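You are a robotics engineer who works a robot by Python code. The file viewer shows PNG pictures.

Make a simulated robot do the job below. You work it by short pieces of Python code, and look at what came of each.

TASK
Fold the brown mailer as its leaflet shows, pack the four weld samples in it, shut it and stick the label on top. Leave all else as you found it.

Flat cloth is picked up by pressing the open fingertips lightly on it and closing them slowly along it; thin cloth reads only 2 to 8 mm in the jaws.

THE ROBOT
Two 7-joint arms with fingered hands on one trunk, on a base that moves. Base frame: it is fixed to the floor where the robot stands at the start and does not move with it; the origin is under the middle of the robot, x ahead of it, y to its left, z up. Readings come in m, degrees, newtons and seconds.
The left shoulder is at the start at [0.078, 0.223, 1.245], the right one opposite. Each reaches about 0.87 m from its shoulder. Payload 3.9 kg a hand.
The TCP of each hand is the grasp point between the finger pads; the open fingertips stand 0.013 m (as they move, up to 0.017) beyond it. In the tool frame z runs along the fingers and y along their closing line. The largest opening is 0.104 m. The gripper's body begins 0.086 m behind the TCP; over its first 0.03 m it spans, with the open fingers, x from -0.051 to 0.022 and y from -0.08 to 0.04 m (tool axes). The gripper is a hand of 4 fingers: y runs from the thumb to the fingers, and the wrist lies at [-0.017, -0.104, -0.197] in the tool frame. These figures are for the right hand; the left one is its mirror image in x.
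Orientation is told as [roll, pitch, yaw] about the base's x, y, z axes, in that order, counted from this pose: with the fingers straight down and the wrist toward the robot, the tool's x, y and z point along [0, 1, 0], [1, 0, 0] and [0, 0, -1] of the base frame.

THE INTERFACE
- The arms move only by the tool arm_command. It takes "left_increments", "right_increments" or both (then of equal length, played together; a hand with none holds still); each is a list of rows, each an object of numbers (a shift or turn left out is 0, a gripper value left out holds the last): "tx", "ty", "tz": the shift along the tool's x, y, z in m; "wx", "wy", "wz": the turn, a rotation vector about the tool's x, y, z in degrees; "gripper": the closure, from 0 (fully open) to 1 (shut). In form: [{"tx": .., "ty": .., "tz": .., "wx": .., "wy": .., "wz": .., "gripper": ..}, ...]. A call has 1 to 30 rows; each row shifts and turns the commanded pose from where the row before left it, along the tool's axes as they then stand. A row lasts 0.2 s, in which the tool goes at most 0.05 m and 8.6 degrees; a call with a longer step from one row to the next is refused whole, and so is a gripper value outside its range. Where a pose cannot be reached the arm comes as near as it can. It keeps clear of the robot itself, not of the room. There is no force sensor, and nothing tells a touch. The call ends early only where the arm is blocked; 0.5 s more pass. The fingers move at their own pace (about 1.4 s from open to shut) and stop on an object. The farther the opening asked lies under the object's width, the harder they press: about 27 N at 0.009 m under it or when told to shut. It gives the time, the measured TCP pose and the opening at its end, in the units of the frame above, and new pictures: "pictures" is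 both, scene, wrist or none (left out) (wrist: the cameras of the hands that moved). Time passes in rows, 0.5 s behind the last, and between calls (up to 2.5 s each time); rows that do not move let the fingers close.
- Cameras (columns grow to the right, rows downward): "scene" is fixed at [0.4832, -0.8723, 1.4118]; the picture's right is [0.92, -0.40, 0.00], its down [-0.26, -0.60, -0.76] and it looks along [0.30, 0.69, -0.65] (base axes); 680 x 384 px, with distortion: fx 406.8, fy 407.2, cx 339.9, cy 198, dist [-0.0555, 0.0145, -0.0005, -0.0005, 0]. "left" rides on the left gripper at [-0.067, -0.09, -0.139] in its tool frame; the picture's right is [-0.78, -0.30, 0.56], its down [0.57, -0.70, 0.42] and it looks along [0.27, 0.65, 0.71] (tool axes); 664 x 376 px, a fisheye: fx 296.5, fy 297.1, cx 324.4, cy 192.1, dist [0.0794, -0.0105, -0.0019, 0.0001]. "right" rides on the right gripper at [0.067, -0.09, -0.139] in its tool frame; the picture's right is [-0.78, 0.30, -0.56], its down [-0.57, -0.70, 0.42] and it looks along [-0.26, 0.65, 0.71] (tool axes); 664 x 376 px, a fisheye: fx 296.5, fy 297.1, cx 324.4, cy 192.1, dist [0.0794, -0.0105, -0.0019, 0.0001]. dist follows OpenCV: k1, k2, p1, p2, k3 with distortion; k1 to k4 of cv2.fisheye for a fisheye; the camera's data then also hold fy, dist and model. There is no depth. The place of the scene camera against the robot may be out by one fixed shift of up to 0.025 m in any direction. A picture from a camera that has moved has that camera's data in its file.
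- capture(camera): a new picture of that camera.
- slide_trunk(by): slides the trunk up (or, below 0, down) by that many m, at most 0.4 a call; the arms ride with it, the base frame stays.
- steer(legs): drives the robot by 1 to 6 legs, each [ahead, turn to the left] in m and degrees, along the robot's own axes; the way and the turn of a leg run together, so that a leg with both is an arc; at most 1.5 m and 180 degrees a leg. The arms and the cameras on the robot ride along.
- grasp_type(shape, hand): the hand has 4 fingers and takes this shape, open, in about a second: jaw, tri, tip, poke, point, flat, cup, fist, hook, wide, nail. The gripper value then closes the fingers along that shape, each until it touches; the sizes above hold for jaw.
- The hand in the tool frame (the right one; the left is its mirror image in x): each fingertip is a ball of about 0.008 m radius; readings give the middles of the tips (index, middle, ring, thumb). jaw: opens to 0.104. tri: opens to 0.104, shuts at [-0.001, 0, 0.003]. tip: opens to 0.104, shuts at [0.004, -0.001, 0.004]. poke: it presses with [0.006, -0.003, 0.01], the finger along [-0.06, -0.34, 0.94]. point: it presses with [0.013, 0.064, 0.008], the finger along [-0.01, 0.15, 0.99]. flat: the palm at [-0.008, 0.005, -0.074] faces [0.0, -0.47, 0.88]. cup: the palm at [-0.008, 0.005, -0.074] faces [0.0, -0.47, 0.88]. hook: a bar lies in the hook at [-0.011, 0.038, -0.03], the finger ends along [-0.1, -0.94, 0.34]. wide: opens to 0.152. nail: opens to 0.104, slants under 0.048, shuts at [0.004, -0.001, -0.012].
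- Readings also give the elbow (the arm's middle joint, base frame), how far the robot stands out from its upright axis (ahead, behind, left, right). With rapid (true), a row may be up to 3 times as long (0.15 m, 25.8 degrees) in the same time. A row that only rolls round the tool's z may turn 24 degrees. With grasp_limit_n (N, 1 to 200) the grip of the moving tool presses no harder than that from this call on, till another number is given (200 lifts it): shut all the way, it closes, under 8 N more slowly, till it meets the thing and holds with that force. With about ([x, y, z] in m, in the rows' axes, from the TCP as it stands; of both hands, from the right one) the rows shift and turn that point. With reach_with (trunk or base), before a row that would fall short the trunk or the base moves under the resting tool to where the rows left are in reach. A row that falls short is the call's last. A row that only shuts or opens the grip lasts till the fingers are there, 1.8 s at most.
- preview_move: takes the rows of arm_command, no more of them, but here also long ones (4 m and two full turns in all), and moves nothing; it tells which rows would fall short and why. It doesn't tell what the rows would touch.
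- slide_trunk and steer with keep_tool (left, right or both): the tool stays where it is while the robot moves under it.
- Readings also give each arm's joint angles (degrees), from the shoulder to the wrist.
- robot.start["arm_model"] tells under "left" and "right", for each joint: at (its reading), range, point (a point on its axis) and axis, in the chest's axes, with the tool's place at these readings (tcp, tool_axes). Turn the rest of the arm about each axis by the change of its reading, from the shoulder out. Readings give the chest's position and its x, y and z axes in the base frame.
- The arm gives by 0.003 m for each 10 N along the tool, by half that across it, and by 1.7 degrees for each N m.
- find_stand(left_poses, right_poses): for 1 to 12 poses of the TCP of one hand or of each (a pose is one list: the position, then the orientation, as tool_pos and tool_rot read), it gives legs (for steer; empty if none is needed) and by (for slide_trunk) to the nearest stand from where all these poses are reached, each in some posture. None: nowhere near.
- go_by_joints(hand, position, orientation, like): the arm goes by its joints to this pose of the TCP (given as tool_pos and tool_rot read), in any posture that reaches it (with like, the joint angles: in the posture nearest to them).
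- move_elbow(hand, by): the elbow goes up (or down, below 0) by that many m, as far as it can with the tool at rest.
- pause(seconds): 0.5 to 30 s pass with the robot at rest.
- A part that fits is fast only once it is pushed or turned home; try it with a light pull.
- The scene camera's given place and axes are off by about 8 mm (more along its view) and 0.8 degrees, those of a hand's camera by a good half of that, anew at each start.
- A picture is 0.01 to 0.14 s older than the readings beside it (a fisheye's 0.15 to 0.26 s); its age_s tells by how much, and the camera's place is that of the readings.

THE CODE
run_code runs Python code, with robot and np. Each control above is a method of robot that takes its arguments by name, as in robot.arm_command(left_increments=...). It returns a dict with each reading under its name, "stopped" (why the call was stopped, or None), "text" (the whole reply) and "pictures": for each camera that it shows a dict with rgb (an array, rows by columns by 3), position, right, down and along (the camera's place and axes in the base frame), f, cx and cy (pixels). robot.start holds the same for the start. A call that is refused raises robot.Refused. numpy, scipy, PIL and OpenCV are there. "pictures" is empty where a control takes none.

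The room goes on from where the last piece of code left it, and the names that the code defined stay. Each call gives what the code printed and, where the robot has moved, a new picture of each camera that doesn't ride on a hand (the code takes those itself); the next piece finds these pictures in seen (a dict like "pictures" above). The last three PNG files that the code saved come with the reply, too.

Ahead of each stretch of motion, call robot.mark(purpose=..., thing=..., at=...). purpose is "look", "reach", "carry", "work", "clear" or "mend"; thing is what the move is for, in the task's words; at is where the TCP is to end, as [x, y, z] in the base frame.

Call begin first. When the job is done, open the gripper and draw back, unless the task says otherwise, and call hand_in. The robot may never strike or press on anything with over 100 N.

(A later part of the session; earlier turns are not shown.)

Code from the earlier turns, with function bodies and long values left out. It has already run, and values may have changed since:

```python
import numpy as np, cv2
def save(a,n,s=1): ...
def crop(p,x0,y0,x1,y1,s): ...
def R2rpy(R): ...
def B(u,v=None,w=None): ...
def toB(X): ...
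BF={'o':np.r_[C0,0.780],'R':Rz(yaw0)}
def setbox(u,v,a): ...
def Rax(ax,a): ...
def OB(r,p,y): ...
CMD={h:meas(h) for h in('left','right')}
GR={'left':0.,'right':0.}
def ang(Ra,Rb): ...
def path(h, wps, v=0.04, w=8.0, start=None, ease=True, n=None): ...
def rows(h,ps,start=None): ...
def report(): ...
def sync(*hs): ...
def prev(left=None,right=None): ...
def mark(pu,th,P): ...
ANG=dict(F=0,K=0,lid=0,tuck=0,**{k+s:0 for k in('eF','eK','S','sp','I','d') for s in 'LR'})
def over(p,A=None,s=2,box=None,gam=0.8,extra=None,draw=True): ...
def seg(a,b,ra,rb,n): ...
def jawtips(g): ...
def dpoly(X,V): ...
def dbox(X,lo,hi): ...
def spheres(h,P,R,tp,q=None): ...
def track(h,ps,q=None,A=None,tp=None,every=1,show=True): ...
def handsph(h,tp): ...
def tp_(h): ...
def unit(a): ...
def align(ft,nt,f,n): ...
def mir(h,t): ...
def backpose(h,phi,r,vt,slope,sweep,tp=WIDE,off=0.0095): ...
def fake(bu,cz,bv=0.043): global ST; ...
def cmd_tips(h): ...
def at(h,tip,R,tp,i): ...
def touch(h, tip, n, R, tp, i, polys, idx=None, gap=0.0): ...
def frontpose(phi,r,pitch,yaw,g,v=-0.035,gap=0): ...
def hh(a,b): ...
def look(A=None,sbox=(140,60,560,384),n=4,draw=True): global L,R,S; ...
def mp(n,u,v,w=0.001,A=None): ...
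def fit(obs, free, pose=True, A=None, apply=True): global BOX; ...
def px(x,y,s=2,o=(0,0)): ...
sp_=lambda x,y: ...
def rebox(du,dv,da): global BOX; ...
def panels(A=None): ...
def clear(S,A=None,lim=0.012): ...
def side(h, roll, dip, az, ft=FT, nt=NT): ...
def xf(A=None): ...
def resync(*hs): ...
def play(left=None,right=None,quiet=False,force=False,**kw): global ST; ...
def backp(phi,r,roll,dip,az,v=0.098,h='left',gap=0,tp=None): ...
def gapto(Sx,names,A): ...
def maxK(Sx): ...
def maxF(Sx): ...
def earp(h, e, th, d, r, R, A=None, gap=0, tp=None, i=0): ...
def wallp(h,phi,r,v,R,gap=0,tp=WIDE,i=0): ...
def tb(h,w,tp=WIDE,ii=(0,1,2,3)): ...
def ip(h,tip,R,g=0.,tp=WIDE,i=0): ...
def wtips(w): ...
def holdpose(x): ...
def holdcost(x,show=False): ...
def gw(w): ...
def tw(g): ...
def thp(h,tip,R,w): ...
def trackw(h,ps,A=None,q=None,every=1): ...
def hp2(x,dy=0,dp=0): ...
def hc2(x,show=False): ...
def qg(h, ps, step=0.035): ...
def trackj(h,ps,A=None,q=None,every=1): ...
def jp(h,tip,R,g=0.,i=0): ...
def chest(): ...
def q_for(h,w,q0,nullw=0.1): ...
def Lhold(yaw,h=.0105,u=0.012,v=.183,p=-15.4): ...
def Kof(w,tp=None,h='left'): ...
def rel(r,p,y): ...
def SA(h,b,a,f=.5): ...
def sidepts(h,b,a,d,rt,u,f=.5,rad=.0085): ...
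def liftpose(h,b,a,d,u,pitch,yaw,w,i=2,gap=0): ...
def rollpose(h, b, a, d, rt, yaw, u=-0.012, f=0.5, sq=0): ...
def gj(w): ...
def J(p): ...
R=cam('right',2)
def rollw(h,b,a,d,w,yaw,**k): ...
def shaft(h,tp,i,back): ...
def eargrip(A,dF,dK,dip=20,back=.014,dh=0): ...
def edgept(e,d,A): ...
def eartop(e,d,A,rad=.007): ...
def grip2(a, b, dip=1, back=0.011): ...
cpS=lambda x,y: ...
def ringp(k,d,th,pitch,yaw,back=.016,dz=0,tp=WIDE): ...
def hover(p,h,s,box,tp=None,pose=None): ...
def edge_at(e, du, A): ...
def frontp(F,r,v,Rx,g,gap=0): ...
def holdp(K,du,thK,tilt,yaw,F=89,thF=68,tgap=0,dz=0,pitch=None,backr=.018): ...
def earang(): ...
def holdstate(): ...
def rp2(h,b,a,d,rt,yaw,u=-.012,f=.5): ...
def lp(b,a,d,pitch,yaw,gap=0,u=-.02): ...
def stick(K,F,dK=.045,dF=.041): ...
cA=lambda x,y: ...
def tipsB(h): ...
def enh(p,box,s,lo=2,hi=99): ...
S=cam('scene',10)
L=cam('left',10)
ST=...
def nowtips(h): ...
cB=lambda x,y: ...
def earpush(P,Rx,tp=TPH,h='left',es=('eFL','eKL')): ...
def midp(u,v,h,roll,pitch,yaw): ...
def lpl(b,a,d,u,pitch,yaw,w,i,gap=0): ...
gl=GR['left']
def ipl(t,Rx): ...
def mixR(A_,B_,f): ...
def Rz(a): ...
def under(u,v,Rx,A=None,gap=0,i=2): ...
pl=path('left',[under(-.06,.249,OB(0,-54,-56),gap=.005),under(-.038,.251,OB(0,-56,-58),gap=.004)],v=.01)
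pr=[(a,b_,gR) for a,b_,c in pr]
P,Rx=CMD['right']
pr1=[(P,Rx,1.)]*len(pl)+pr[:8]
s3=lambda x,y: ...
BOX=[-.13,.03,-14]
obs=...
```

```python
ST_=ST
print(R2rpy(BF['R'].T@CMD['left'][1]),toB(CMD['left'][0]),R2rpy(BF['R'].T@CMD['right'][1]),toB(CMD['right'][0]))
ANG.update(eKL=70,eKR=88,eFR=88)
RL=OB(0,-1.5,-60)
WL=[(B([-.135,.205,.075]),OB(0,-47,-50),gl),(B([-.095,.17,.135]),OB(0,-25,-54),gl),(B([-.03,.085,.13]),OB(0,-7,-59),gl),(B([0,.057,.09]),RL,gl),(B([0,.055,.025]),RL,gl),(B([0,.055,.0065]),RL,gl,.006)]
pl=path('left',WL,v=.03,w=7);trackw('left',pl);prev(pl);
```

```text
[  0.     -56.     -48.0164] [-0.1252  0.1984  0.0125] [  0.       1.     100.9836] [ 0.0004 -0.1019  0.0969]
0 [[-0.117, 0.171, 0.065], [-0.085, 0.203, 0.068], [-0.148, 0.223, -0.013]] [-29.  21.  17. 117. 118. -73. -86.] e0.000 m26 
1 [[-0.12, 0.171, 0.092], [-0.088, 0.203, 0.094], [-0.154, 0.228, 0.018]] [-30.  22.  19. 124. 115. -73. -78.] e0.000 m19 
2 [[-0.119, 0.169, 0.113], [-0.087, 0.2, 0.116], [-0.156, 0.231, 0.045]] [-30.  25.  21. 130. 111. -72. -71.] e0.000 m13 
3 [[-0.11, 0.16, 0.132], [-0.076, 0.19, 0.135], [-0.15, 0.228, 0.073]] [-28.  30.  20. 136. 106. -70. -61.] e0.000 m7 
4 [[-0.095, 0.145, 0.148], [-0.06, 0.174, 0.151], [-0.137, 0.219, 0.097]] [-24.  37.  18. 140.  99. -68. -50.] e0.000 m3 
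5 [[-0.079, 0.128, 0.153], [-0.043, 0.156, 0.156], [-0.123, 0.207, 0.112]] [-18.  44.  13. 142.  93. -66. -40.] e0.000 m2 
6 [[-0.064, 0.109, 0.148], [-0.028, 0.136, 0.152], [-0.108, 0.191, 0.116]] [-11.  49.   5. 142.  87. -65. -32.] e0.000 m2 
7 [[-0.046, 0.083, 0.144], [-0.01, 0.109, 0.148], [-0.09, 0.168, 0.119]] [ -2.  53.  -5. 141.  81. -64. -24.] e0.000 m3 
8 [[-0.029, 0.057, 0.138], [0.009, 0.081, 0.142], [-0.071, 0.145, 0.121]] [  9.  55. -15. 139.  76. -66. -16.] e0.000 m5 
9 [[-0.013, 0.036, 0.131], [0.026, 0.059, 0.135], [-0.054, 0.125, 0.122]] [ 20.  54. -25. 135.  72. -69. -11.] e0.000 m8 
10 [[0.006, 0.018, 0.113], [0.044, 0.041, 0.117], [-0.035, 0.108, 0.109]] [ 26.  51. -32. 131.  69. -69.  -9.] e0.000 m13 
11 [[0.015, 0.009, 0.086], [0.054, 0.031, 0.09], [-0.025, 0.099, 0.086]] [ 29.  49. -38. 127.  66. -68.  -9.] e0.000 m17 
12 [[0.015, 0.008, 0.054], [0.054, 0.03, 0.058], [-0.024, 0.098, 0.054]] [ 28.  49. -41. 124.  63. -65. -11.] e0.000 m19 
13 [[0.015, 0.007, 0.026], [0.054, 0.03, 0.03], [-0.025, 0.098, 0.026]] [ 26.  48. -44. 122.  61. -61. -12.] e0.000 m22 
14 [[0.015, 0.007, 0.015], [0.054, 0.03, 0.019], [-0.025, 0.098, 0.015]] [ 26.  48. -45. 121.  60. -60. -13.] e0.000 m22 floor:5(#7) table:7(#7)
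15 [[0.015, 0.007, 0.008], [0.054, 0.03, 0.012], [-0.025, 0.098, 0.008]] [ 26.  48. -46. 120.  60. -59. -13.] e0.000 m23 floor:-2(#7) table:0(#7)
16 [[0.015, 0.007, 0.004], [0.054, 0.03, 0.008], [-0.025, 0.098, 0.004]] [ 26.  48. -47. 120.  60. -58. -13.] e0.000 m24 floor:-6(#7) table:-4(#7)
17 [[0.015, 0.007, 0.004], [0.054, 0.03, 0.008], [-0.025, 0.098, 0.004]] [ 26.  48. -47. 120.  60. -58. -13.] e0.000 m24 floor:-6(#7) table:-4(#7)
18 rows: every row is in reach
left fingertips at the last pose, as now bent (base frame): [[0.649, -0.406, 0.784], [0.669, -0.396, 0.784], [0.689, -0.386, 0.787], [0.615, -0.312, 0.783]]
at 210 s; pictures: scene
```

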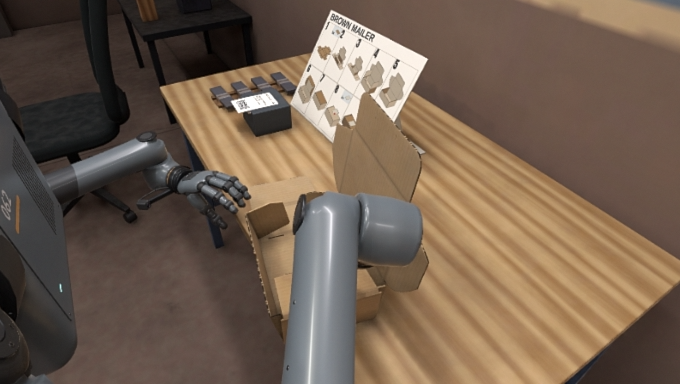

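```python
WL=[(B([-.118,.205,.068]),OB(0,-47,-50),gl),(B([-.068,.178,.125]),OB(0,-26,-54),gl),(B([-.015,.092,.124]),OB(0,-7,-59),gl),(B([0,.06,.085]),RL,gl),(B([0,.057,.025]),RL,gl),(B([0,.057,.0055]),RL,gl,.006)]
pl=path('left',WL,v=.03,w=7);trackw('left',pl[:12]);mark('mend','brown mailer: hold the floor',pl[-1][0]);play(pl);print(tipsB('left'));look(sbox=(180,70,480,370))
```

```text
0 [[-0.112, 0.17, 0.065], [-0.08, 0.202, 0.068], [-0.143, 0.222, -0.012]] [-28.  21.  17. 117. 117. -73. -86.] e0.000 m26 
1 [[-0.106, 0.17, 0.091], [-0.074, 0.202, 0.094], [-0.141, 0.228, 0.019]] [-28.  24.  18. 124. 113. -71. -77.] e0.000 m20 
2 [[-0.097, 0.168, 0.111], [-0.064, 0.198, 0.114], [-0.135, 0.231, 0.046]] [-26.  28.  18. 129. 108. -70. -68.] e0.000 m15 
3 [[-0.08, 0.158, 0.13], [-0.047, 0.188, 0.134], [-0.121, 0.228, 0.073]] [-23.  34.  16. 133. 102. -68. -57.] e0.000 m10 
4 [[-0.061, 0.145, 0.142], [-0.026, 0.173, 0.146], [-0.104, 0.22, 0.095]] [-17.  40.  12. 136.  96. -66. -47.] e0.000 m8 
5 [[-0.045, 0.128, 0.141], [-0.009, 0.156, 0.145], [-0.089, 0.209, 0.104]] [-10.  46.   6. 136.  90. -65. -38.] e0.000 m8 
6 [[-0.029, 0.104, 0.137], [0.007, 0.13, 0.141], [-0.072, 0.188, 0.108]] [ -2.  50.  -3. 136.  84. -65. -30.] e0.000 m8 
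7 [[-0.013, 0.074, 0.132], [0.024, 0.099, 0.136], [-0.056, 0.161, 0.112]] [  8.  52. -13. 135.  78. -66. -22.] e0.000 m9 
8 [[-0.001, 0.048, 0.127], [0.037, 0.072, 0.131], [-0.042, 0.137, 0.116]] [ 18.  52. -23. 132.  73. -69. -15.] e0.000 m11 
9 [[0.009, 0.026, 0.112], [0.048, 0.049, 0.116], [-0.031, 0.116, 0.107]] [ 25.  50. -30. 130.  69. -69. -11.] e0.000 m14 
10 [[0.015, 0.012, 0.083], [0.054, 0.035, 0.087], [-0.025, 0.103, 0.083]] [ 28.  48. -37. 126.  66. -69. -10.] e0.000 m17 
11 [[0.015, 0.01, 0.051], [0.054, 0.032, 0.055], [-0.024, 0.1, 0.051]] [ 27.  48. -41. 124.  63. -65. -12.] e0.000 m19 
left B [0.0006 0.0536 0.0135] err mm [ 0.6 -3.4  8. ] deg 0.7 w 0.0799 q [23.9, 44.9, -42.7, 120.3, 58.6, -62.9, -14.5]
right B [ 0.0001 -0.102   0.0984] err mm [-0.3 -0.   1.5] deg 0.4 w 0.0543 q [24.4, 54.1, -27.2, 128.3, 83.5, -78.0, -31.5]
[[ 0.0156  0.0058  0.0107]
 [ 0.0349  0.0174  0.0105]
 [ 0.0543  0.0278  0.0131]
 [-0.0251  0.0981  0.0099]]
at 214 s; pictures: scene, l.png, r.png, s.png
```

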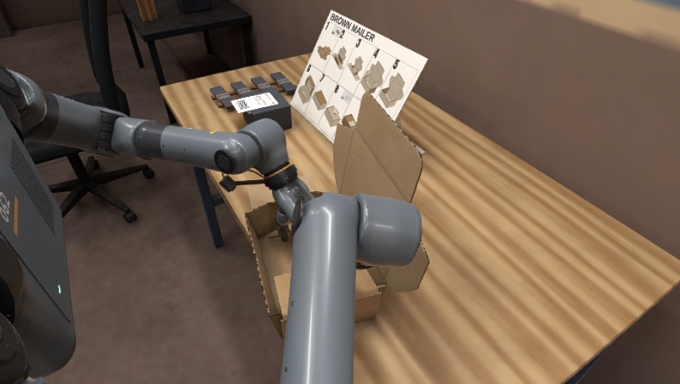

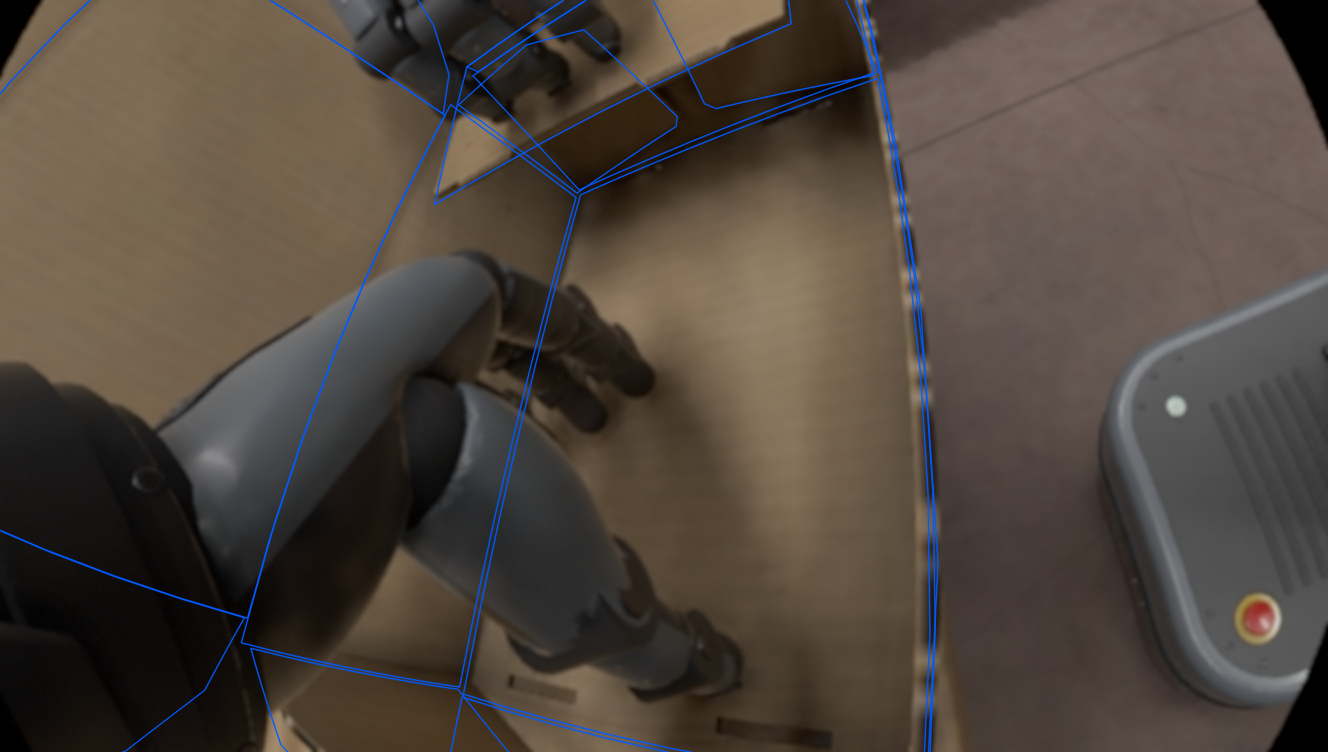

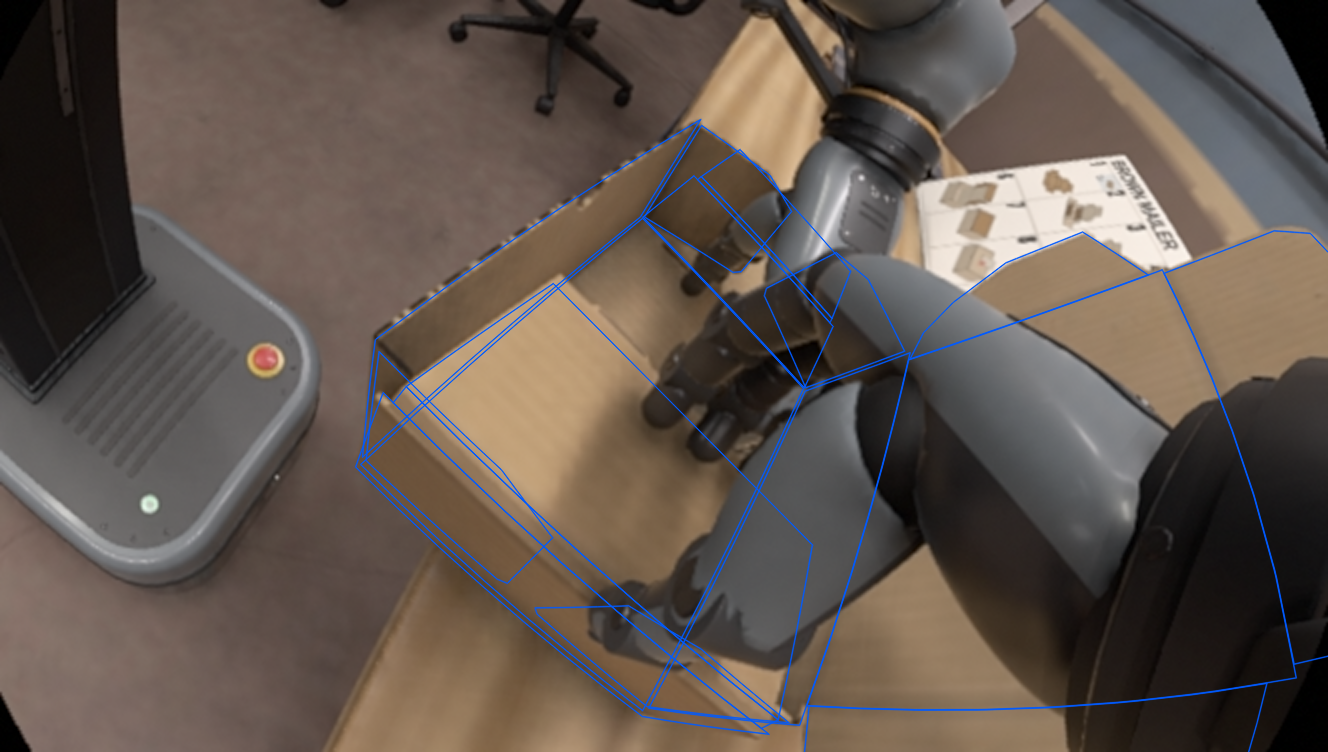

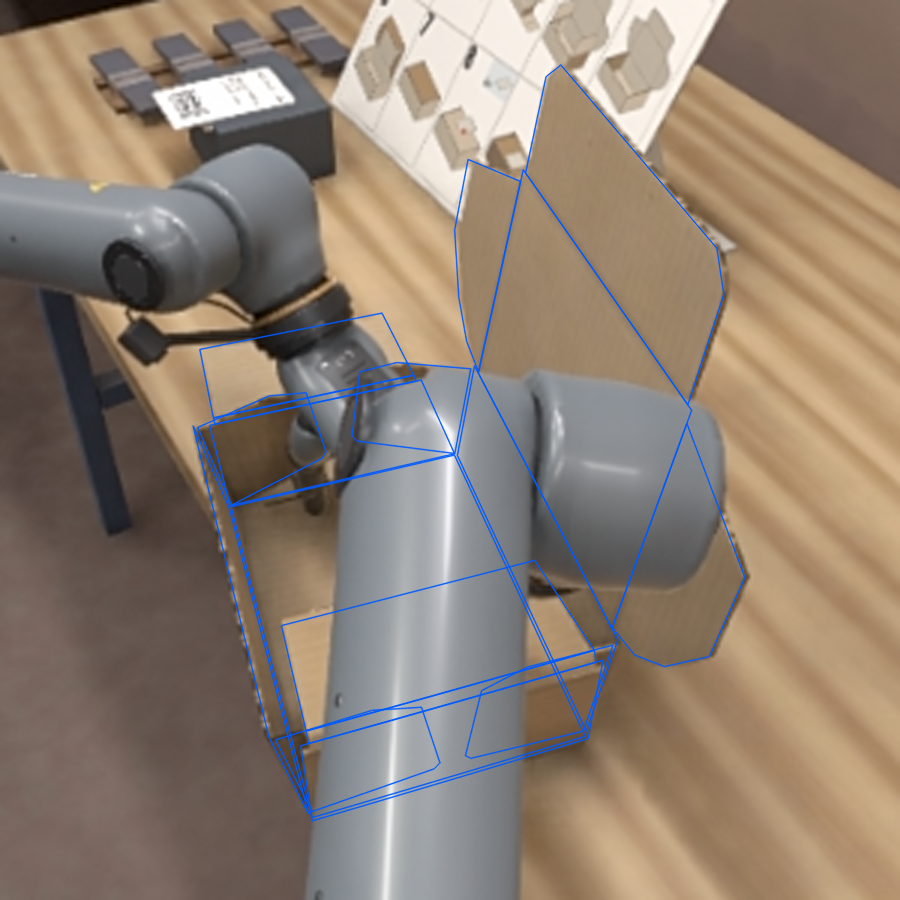

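```python
a_=crop(L,200,0,470,130,5).astype(float);save((255*np.clip(a_/120,0,1)**.7).astype(np.uint8),'c.png')
gR=GR['right'];w_R=.055
W=[];AA=[]
for b_,a,yaw,f in((87,106,98,.33),(88.5,113,93,.38),(89.5,124,89,.42)):
    if a==106:
        p=rollpose('right',b_,a,.054,.07,yaw,u=-.018,f=f);print(p[2],R2rpy(BF['R'].T@p[1]))
    p,rt=rollw('right',b_,a,.054,w_R,yaw,u=-.018,f=f);print(a,rt,R2rpy(BF['R'].T@p[1]));W.append((p[0],p[1],gR));AA.append(SA('right',b_,a,f))
trackj('right',W,AA);
```

```text
0.05317728057722524 [  0.     -14.0917  98.    ]
106 0.061816700060831176 [  0.     -20.5592  98.    ]
113 0.049079570995316596 [  0.     -23.8323  93.    ]
124 0.030566585372191462 [  0.    -29.714  89.   ]
0 [[-0.018, -0.071, 0.087], [0.024, -0.067, 0.091], [0.001, -0.137, 0.064]] [  8.  53. -16. 125.  97. -65. -49.] e0.000 m18 eFR:12(#46) eKR:10(#46) SR:0(#46) spR:5(#44) IR:0(#7)
1 [[-0.018, -0.069, 0.079], [0.024, -0.069, 0.082], [-0.005, -0.135, 0.052]] [  3.  51. -15. 127.  95. -59. -49.] e0.000 m17 eFR:5(#46) SR:0(#46) spR:11(#43) IR:0(#7)
2 [[-0.018, -0.071, 0.067], [0.024, -0.073, 0.071], [-0.009, -0.134, 0.033]] [ -4.  48. -13. 126.  97. -55. -55.] e0.000 m17 eFR:2(#46) SR:0(#46) IR:0(#20)
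at 214 s; pictures: c.png
```

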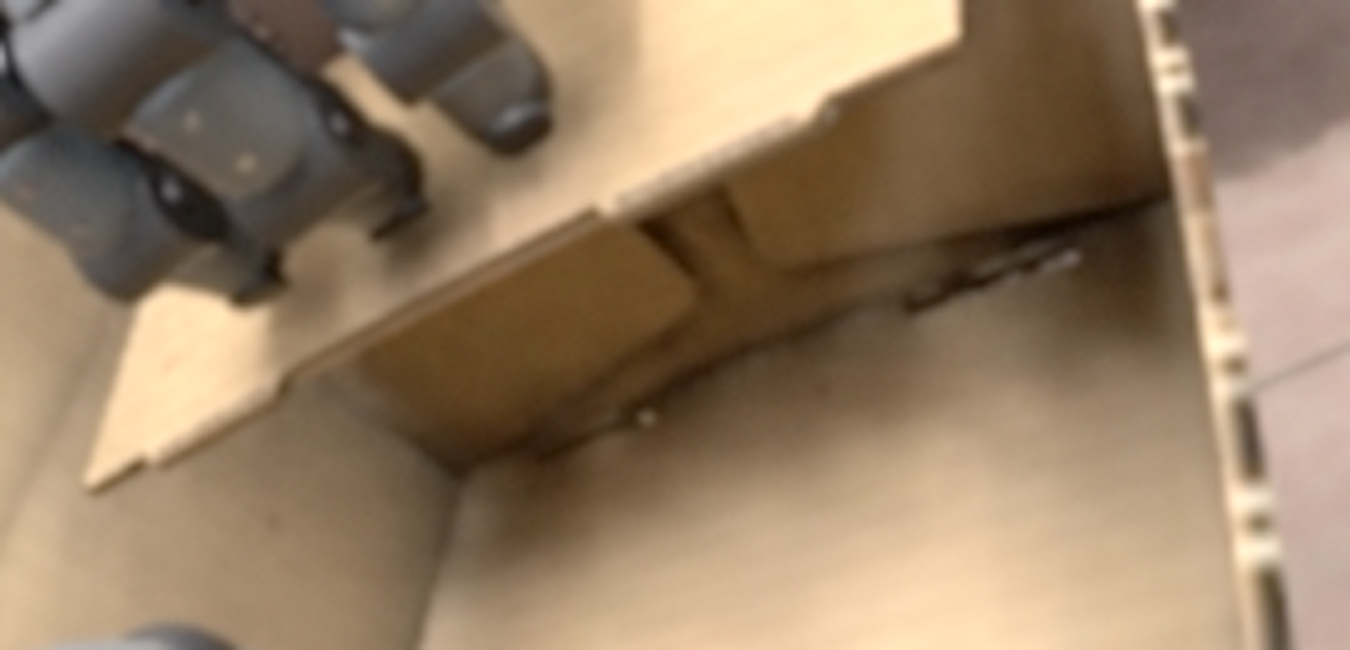

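```python
pr=path('right',W,v=.008,w=4);print(len(pr));mark('mend','brown mailer: right inner wall back into its slots',pr[-1][0]);play(None,pr);ANG.update(AA[-1]);look(sbox=(180,70,480,370));print(tipsB('right'))
```

```text
10
left B [-0.001   0.0548  0.014 ] err mm [-1.  -2.2  8.5] deg 0.7 w 0.0798 q [23.8, 45.0, -42.7, 120.5, 58.4, -62.9, -14.3]
right B [-0.0106 -0.1047  0.0555] err mm [-1.7 -1.2  2.5] deg 0.5 w 0.0565 q [-4.3, 46.8, -11.5, 126.3, 96.6, -56.8, -54.8]
[[-0.0202 -0.0704  0.0694]
 [ 0.0004 -0.0718  0.0696]
 [ 0.0231 -0.0751  0.0731]
 [-0.0112 -0.1341  0.0348]]
at 217 s; pictures: scene, l.png, r.png, s.png
```

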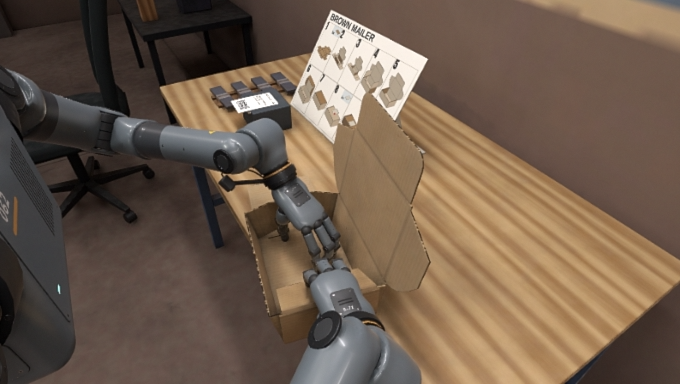

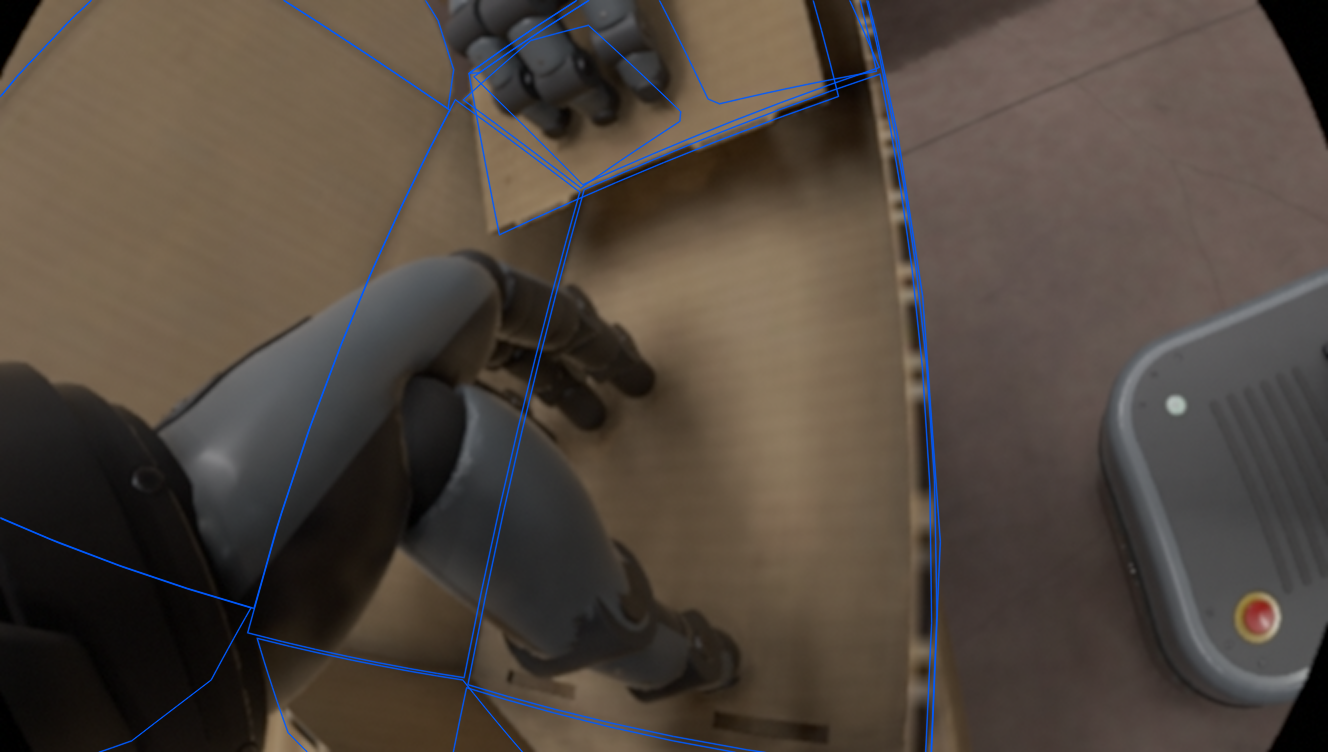

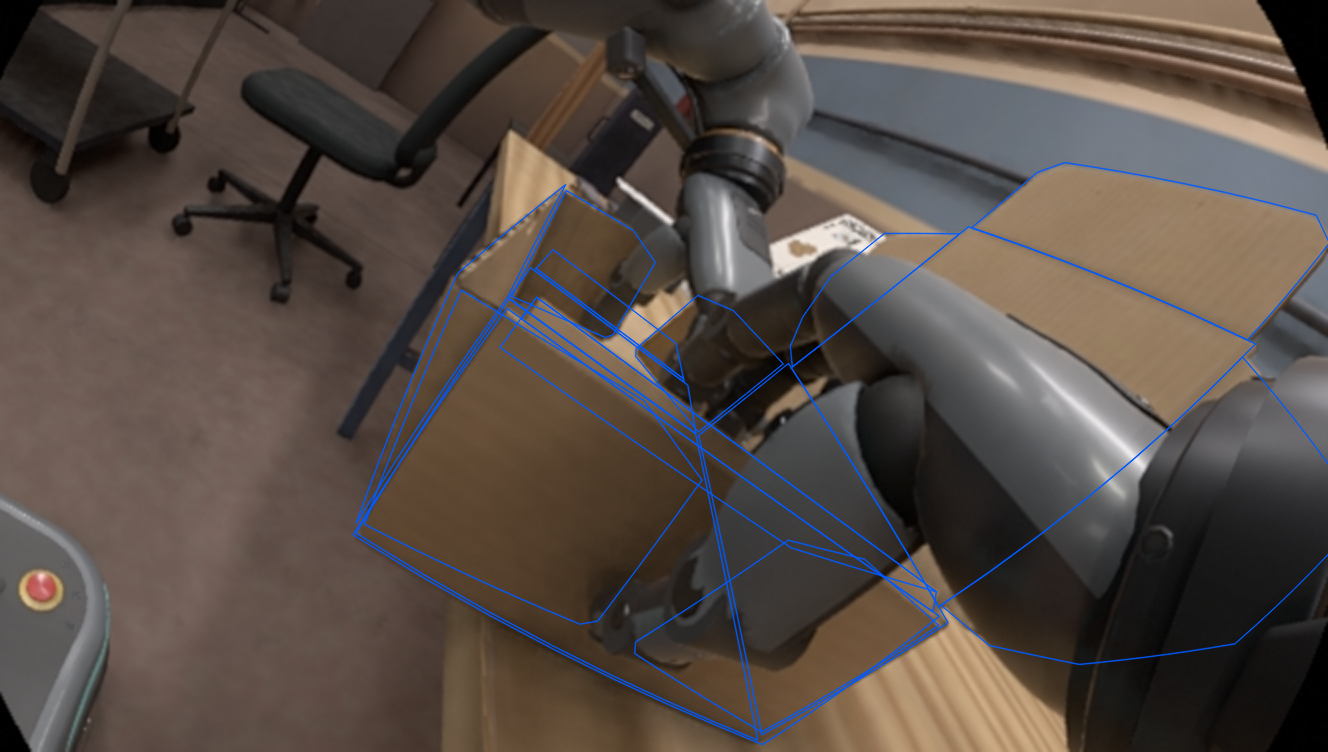

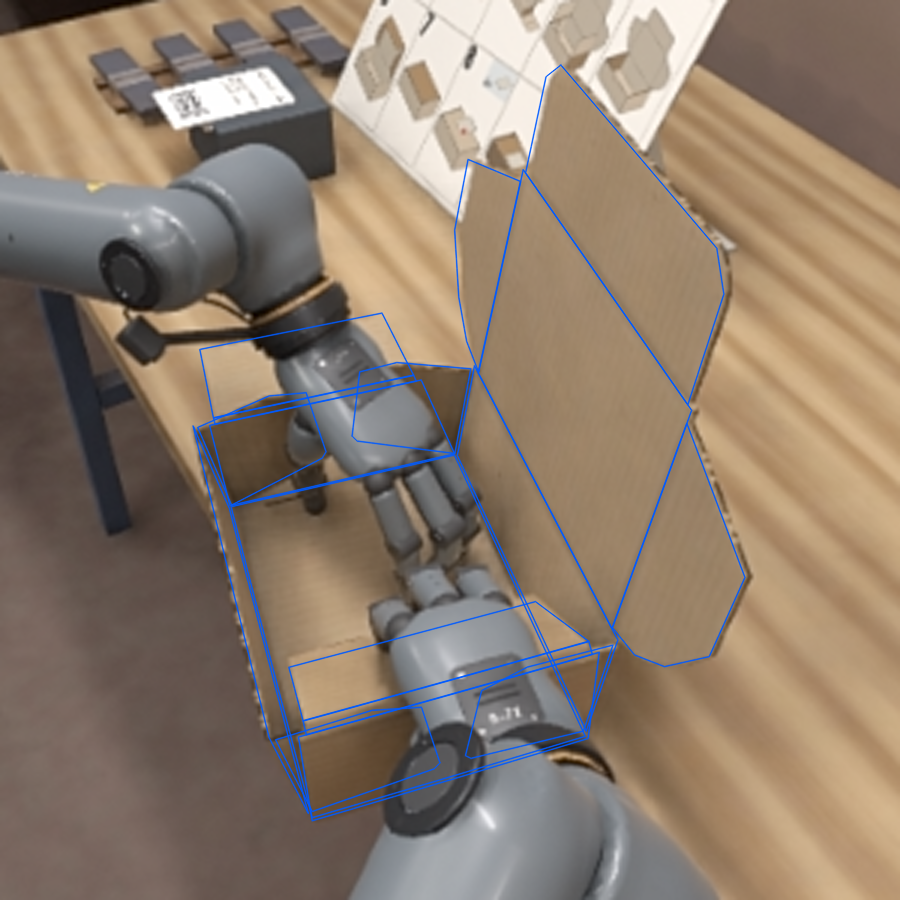

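```python
W=[];AA=[]
for a,d,rt in((136,.055,.032),(149,.055,.033),(161,.055,.034)):
    p=rollpose('right',89.5,a,d,rt,89,u=-.018,f=.42);print(a,R2rpy(BF['R'].T@p[1]),p[2]);W.append(J(p));AA.append(SA('right',89.5,a,.42))
trackj('right',W,AA)
p1=path('right',W[:2],n=6,ease=False);p1=qg('right',p1);p2=path('right',W[2:],n=7,ease=False,start=p1[-1]);p2=[(a,b_,p1[-1][2]) for a,b_,c in p2]
pr=p1+p2+[p2[-1]]*3;print([round(x[2],2) for x in pr]);play(None,pr);print(tipsB('right'))
```

```text
136 [  0.     -21.6519  89.    ] 0.04548932331223336
149 [ -0.     -13.5867  89.    ] 0.03446603071071989
161 [ 0.     -5.2624 89.    ] 0.02403031665385346
0 [[-0.018, -0.075, 0.056], [0.023, -0.077, 0.06], [-0.01, -0.134, 0.035]] [ -0.  51. -17. 128.  88. -57. -45.] e0.000 m15 eFR:2(#46) SR:0(#46) IR:0(#20)
1 [[-0.018, -0.084, 0.046], [0.022, -0.085, 0.05], [-0.01, -0.134, 0.036]] [  4.  53. -21. 130.  80. -59. -37.] e0.000 m13 eFR:2(#46) SR:0(#46) IR:0(#20)
2 [[-0.018, -0.093, 0.039], [0.021, -0.094, 0.043], [-0.011, -0.134, 0.037]] [  9.  55. -27. 131.  74. -63. -29.] e0.000 m13 eFR:2(#46) SR:0(#46) spR:10(#41) IR:0(#20)
[0.47, 0.53, 0.53, 0.6, 0.63, 0.67, 0.67, 0.67, 0.67, 0.67, 0.67, 0.67, 0.67, 0.67, 0.67, 0.67]
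left B [-0.0012  0.0565  0.0145] err mm [-1.2 -0.5  9. ] deg 0.7 w 0.0802 q [24.0, 44.9, -42.8, 120.3, 58.5, -63.1, -14.5]
right B [-0.0114 -0.106   0.0575] err mm [-1.2  7.3 16.2] deg 3.1 w 0.0543 q [7.9, 53.7, -23.1, 132.0, 75.2, -63.9, -30.3]
[[-0.0208 -0.0667  0.0587]
 [ 0.0001 -0.0663  0.0603]
 [ 0.0217 -0.0705  0.0635]
 [-0.0113 -0.1347  0.0509]]
at 220 s; pictures: scene
```

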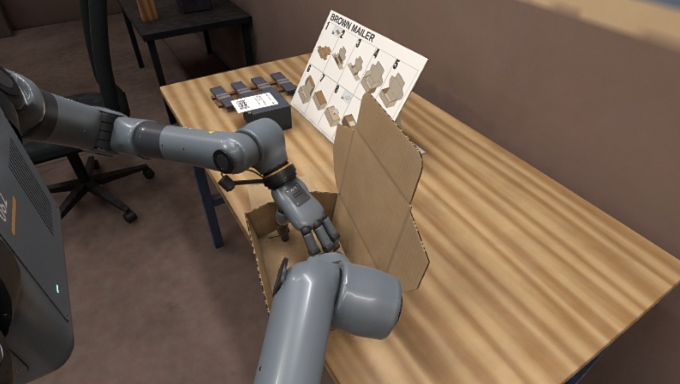

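```python
ANG.update(AA[-1]);look(sbox=(180,70,480,370));print(nowtips('right'));a_=crop(L,200,0,470,130,5).astype(float);save((255*np.clip(a_/120,0,1)**.7).astype(np.uint8),'c.png')
```

```text
[[-0.0193 -0.0745  0.04  ]
 [ 0.0016 -0.073   0.041 ]
 [ 0.024  -0.0775  0.044 ]
 [-0.0105 -0.143   0.035 ]]
at 220 s; pictures: scene, r.png, s.png, c.png
```

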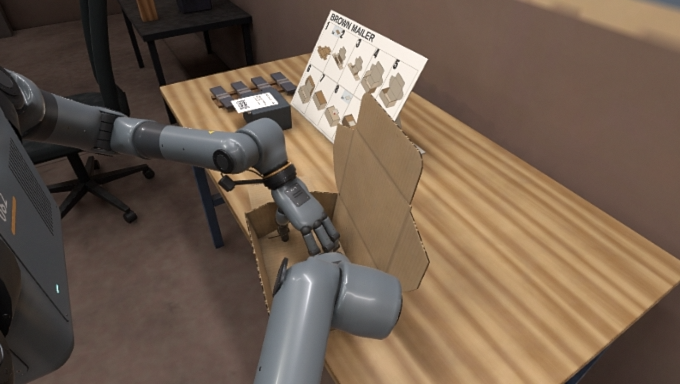

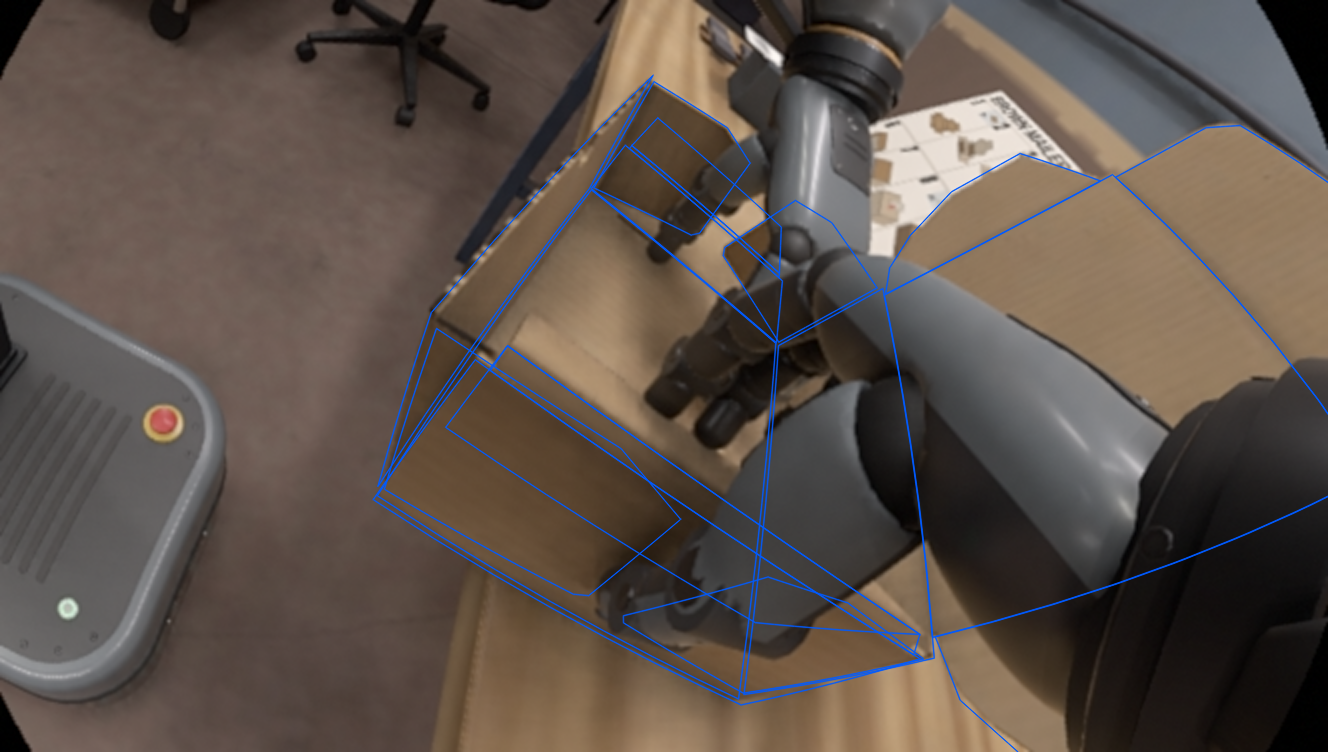

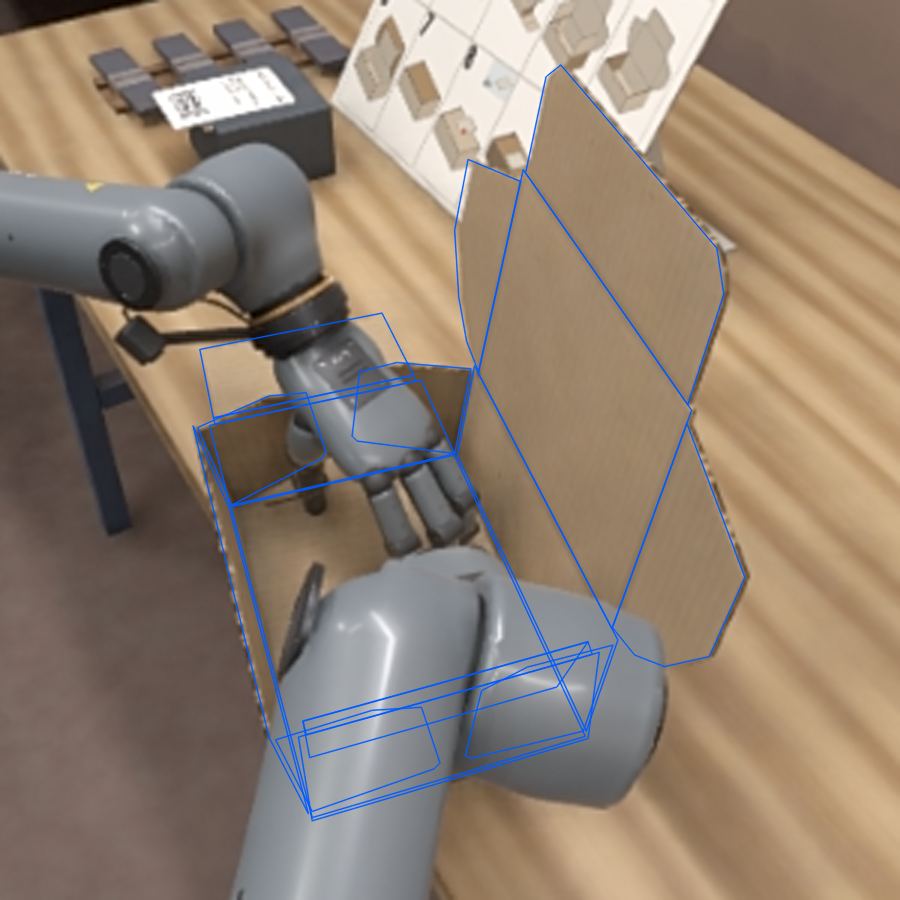

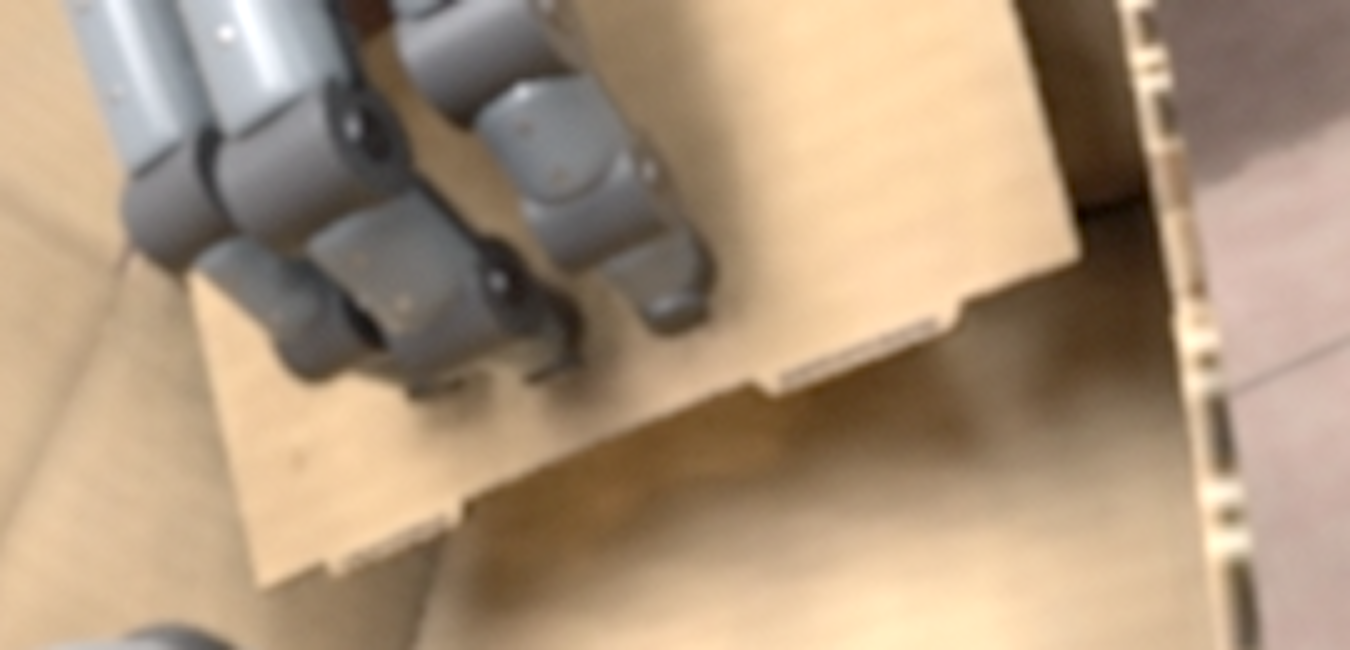

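```python
import inspect
look()
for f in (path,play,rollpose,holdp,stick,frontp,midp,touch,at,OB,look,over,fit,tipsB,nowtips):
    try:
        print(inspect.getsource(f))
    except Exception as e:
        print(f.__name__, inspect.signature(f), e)
print(ANG, BOX, GR)
print(tipsB('right'), tipsB('left'))
```

```text
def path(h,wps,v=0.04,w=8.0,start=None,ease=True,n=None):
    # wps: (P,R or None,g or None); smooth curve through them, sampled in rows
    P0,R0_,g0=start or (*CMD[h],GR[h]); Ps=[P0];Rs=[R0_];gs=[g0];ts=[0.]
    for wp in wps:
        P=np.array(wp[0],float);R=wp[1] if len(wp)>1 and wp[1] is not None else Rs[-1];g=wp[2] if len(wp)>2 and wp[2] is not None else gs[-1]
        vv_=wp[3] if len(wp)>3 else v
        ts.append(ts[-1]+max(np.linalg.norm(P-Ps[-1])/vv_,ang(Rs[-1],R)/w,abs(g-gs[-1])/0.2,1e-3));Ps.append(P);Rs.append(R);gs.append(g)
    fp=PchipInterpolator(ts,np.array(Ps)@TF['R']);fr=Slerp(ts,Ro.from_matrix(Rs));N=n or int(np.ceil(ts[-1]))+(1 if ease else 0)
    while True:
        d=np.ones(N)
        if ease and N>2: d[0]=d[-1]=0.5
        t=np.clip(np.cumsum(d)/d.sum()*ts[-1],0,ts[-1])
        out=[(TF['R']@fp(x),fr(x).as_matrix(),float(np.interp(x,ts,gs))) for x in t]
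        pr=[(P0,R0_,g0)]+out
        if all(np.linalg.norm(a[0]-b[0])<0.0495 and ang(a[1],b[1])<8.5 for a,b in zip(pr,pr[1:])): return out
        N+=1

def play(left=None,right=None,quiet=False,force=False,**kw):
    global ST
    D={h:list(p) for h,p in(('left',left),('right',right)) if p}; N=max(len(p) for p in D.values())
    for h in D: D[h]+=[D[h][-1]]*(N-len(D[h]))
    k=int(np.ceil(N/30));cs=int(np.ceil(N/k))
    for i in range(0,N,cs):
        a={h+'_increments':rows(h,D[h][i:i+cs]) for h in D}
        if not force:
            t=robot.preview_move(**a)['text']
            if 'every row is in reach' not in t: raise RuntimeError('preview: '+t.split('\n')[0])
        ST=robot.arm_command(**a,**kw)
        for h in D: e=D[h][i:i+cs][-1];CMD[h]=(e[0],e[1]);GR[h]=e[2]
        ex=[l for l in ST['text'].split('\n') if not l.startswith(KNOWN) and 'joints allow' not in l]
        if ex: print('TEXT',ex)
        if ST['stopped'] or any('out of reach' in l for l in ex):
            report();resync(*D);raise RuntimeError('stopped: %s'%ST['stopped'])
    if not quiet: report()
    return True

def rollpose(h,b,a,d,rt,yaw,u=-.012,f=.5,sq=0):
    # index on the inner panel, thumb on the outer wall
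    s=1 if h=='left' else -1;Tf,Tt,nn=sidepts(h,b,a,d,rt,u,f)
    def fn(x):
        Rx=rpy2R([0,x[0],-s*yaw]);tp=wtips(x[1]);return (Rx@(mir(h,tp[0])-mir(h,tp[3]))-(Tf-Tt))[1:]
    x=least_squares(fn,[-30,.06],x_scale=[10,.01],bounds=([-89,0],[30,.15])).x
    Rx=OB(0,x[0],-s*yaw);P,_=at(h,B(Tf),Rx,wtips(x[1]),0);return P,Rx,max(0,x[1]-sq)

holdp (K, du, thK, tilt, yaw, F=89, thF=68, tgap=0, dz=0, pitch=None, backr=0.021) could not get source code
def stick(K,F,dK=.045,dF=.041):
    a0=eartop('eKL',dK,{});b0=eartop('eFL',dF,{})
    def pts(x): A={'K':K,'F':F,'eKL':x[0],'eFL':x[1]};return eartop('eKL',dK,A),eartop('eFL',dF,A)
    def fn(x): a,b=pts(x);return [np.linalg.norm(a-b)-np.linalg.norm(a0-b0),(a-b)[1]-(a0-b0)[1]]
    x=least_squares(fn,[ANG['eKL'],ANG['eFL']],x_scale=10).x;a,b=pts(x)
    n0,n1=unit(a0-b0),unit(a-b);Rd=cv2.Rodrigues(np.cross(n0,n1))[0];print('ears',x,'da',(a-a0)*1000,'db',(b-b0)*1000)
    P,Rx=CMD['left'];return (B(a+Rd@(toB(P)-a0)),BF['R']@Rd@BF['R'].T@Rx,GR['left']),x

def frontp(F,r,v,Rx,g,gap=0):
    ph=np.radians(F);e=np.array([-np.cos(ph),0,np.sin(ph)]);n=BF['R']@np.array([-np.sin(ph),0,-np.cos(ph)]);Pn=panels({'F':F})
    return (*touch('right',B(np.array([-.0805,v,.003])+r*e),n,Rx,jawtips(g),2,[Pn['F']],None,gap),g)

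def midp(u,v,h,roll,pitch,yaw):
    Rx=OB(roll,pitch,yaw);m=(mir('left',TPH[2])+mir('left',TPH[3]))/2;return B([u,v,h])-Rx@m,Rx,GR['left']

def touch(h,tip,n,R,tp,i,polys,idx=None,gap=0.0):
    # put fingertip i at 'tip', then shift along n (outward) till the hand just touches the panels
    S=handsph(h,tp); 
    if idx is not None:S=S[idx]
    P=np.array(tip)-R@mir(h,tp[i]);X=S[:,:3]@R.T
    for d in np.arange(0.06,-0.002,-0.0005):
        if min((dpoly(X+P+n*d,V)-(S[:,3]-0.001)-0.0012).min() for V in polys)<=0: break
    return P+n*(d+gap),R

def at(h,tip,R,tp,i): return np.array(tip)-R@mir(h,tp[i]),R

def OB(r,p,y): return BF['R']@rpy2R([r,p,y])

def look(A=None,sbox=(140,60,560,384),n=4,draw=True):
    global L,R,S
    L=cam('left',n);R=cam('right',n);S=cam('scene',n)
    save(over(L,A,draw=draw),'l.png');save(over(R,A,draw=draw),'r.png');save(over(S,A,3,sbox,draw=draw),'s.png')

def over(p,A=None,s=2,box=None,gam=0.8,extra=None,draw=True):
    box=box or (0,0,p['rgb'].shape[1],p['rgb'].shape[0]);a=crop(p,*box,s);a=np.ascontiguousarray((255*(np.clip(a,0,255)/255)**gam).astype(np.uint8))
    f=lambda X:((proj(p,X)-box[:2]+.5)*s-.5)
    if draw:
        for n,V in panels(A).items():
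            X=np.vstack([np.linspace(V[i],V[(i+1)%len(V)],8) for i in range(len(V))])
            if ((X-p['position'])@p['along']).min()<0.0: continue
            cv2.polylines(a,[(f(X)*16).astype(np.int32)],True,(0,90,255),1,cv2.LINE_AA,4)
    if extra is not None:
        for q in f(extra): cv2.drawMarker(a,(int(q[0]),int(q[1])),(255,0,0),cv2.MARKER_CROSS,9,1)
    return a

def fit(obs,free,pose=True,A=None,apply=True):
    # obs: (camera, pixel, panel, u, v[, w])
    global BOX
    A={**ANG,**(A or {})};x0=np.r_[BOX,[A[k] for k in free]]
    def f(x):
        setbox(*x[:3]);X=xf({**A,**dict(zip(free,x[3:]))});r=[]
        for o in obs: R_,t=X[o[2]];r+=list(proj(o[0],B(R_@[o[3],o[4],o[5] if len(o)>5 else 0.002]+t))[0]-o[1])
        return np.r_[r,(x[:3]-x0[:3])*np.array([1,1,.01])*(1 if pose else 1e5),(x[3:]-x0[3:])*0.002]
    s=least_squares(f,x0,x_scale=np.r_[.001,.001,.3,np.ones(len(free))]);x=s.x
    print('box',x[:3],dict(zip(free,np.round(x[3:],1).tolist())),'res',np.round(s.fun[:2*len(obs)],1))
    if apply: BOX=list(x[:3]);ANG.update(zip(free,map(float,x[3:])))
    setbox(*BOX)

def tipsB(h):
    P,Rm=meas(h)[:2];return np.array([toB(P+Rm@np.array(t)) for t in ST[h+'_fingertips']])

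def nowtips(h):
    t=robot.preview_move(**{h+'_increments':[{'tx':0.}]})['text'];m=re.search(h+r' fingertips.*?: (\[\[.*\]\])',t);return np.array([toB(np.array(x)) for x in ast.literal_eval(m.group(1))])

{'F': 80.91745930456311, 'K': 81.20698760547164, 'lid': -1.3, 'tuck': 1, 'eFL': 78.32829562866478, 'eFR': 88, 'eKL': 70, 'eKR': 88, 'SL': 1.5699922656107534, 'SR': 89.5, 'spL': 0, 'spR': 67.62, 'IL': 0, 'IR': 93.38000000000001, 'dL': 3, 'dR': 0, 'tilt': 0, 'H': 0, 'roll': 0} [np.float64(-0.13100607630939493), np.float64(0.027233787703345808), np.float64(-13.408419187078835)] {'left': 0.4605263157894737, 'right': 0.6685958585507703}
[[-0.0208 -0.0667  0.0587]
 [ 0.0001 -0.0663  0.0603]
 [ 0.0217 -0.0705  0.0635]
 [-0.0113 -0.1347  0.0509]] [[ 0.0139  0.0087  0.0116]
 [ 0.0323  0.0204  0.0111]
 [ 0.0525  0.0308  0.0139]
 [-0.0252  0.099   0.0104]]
at 220 s; pictures: l.png, r.png, s.png
```

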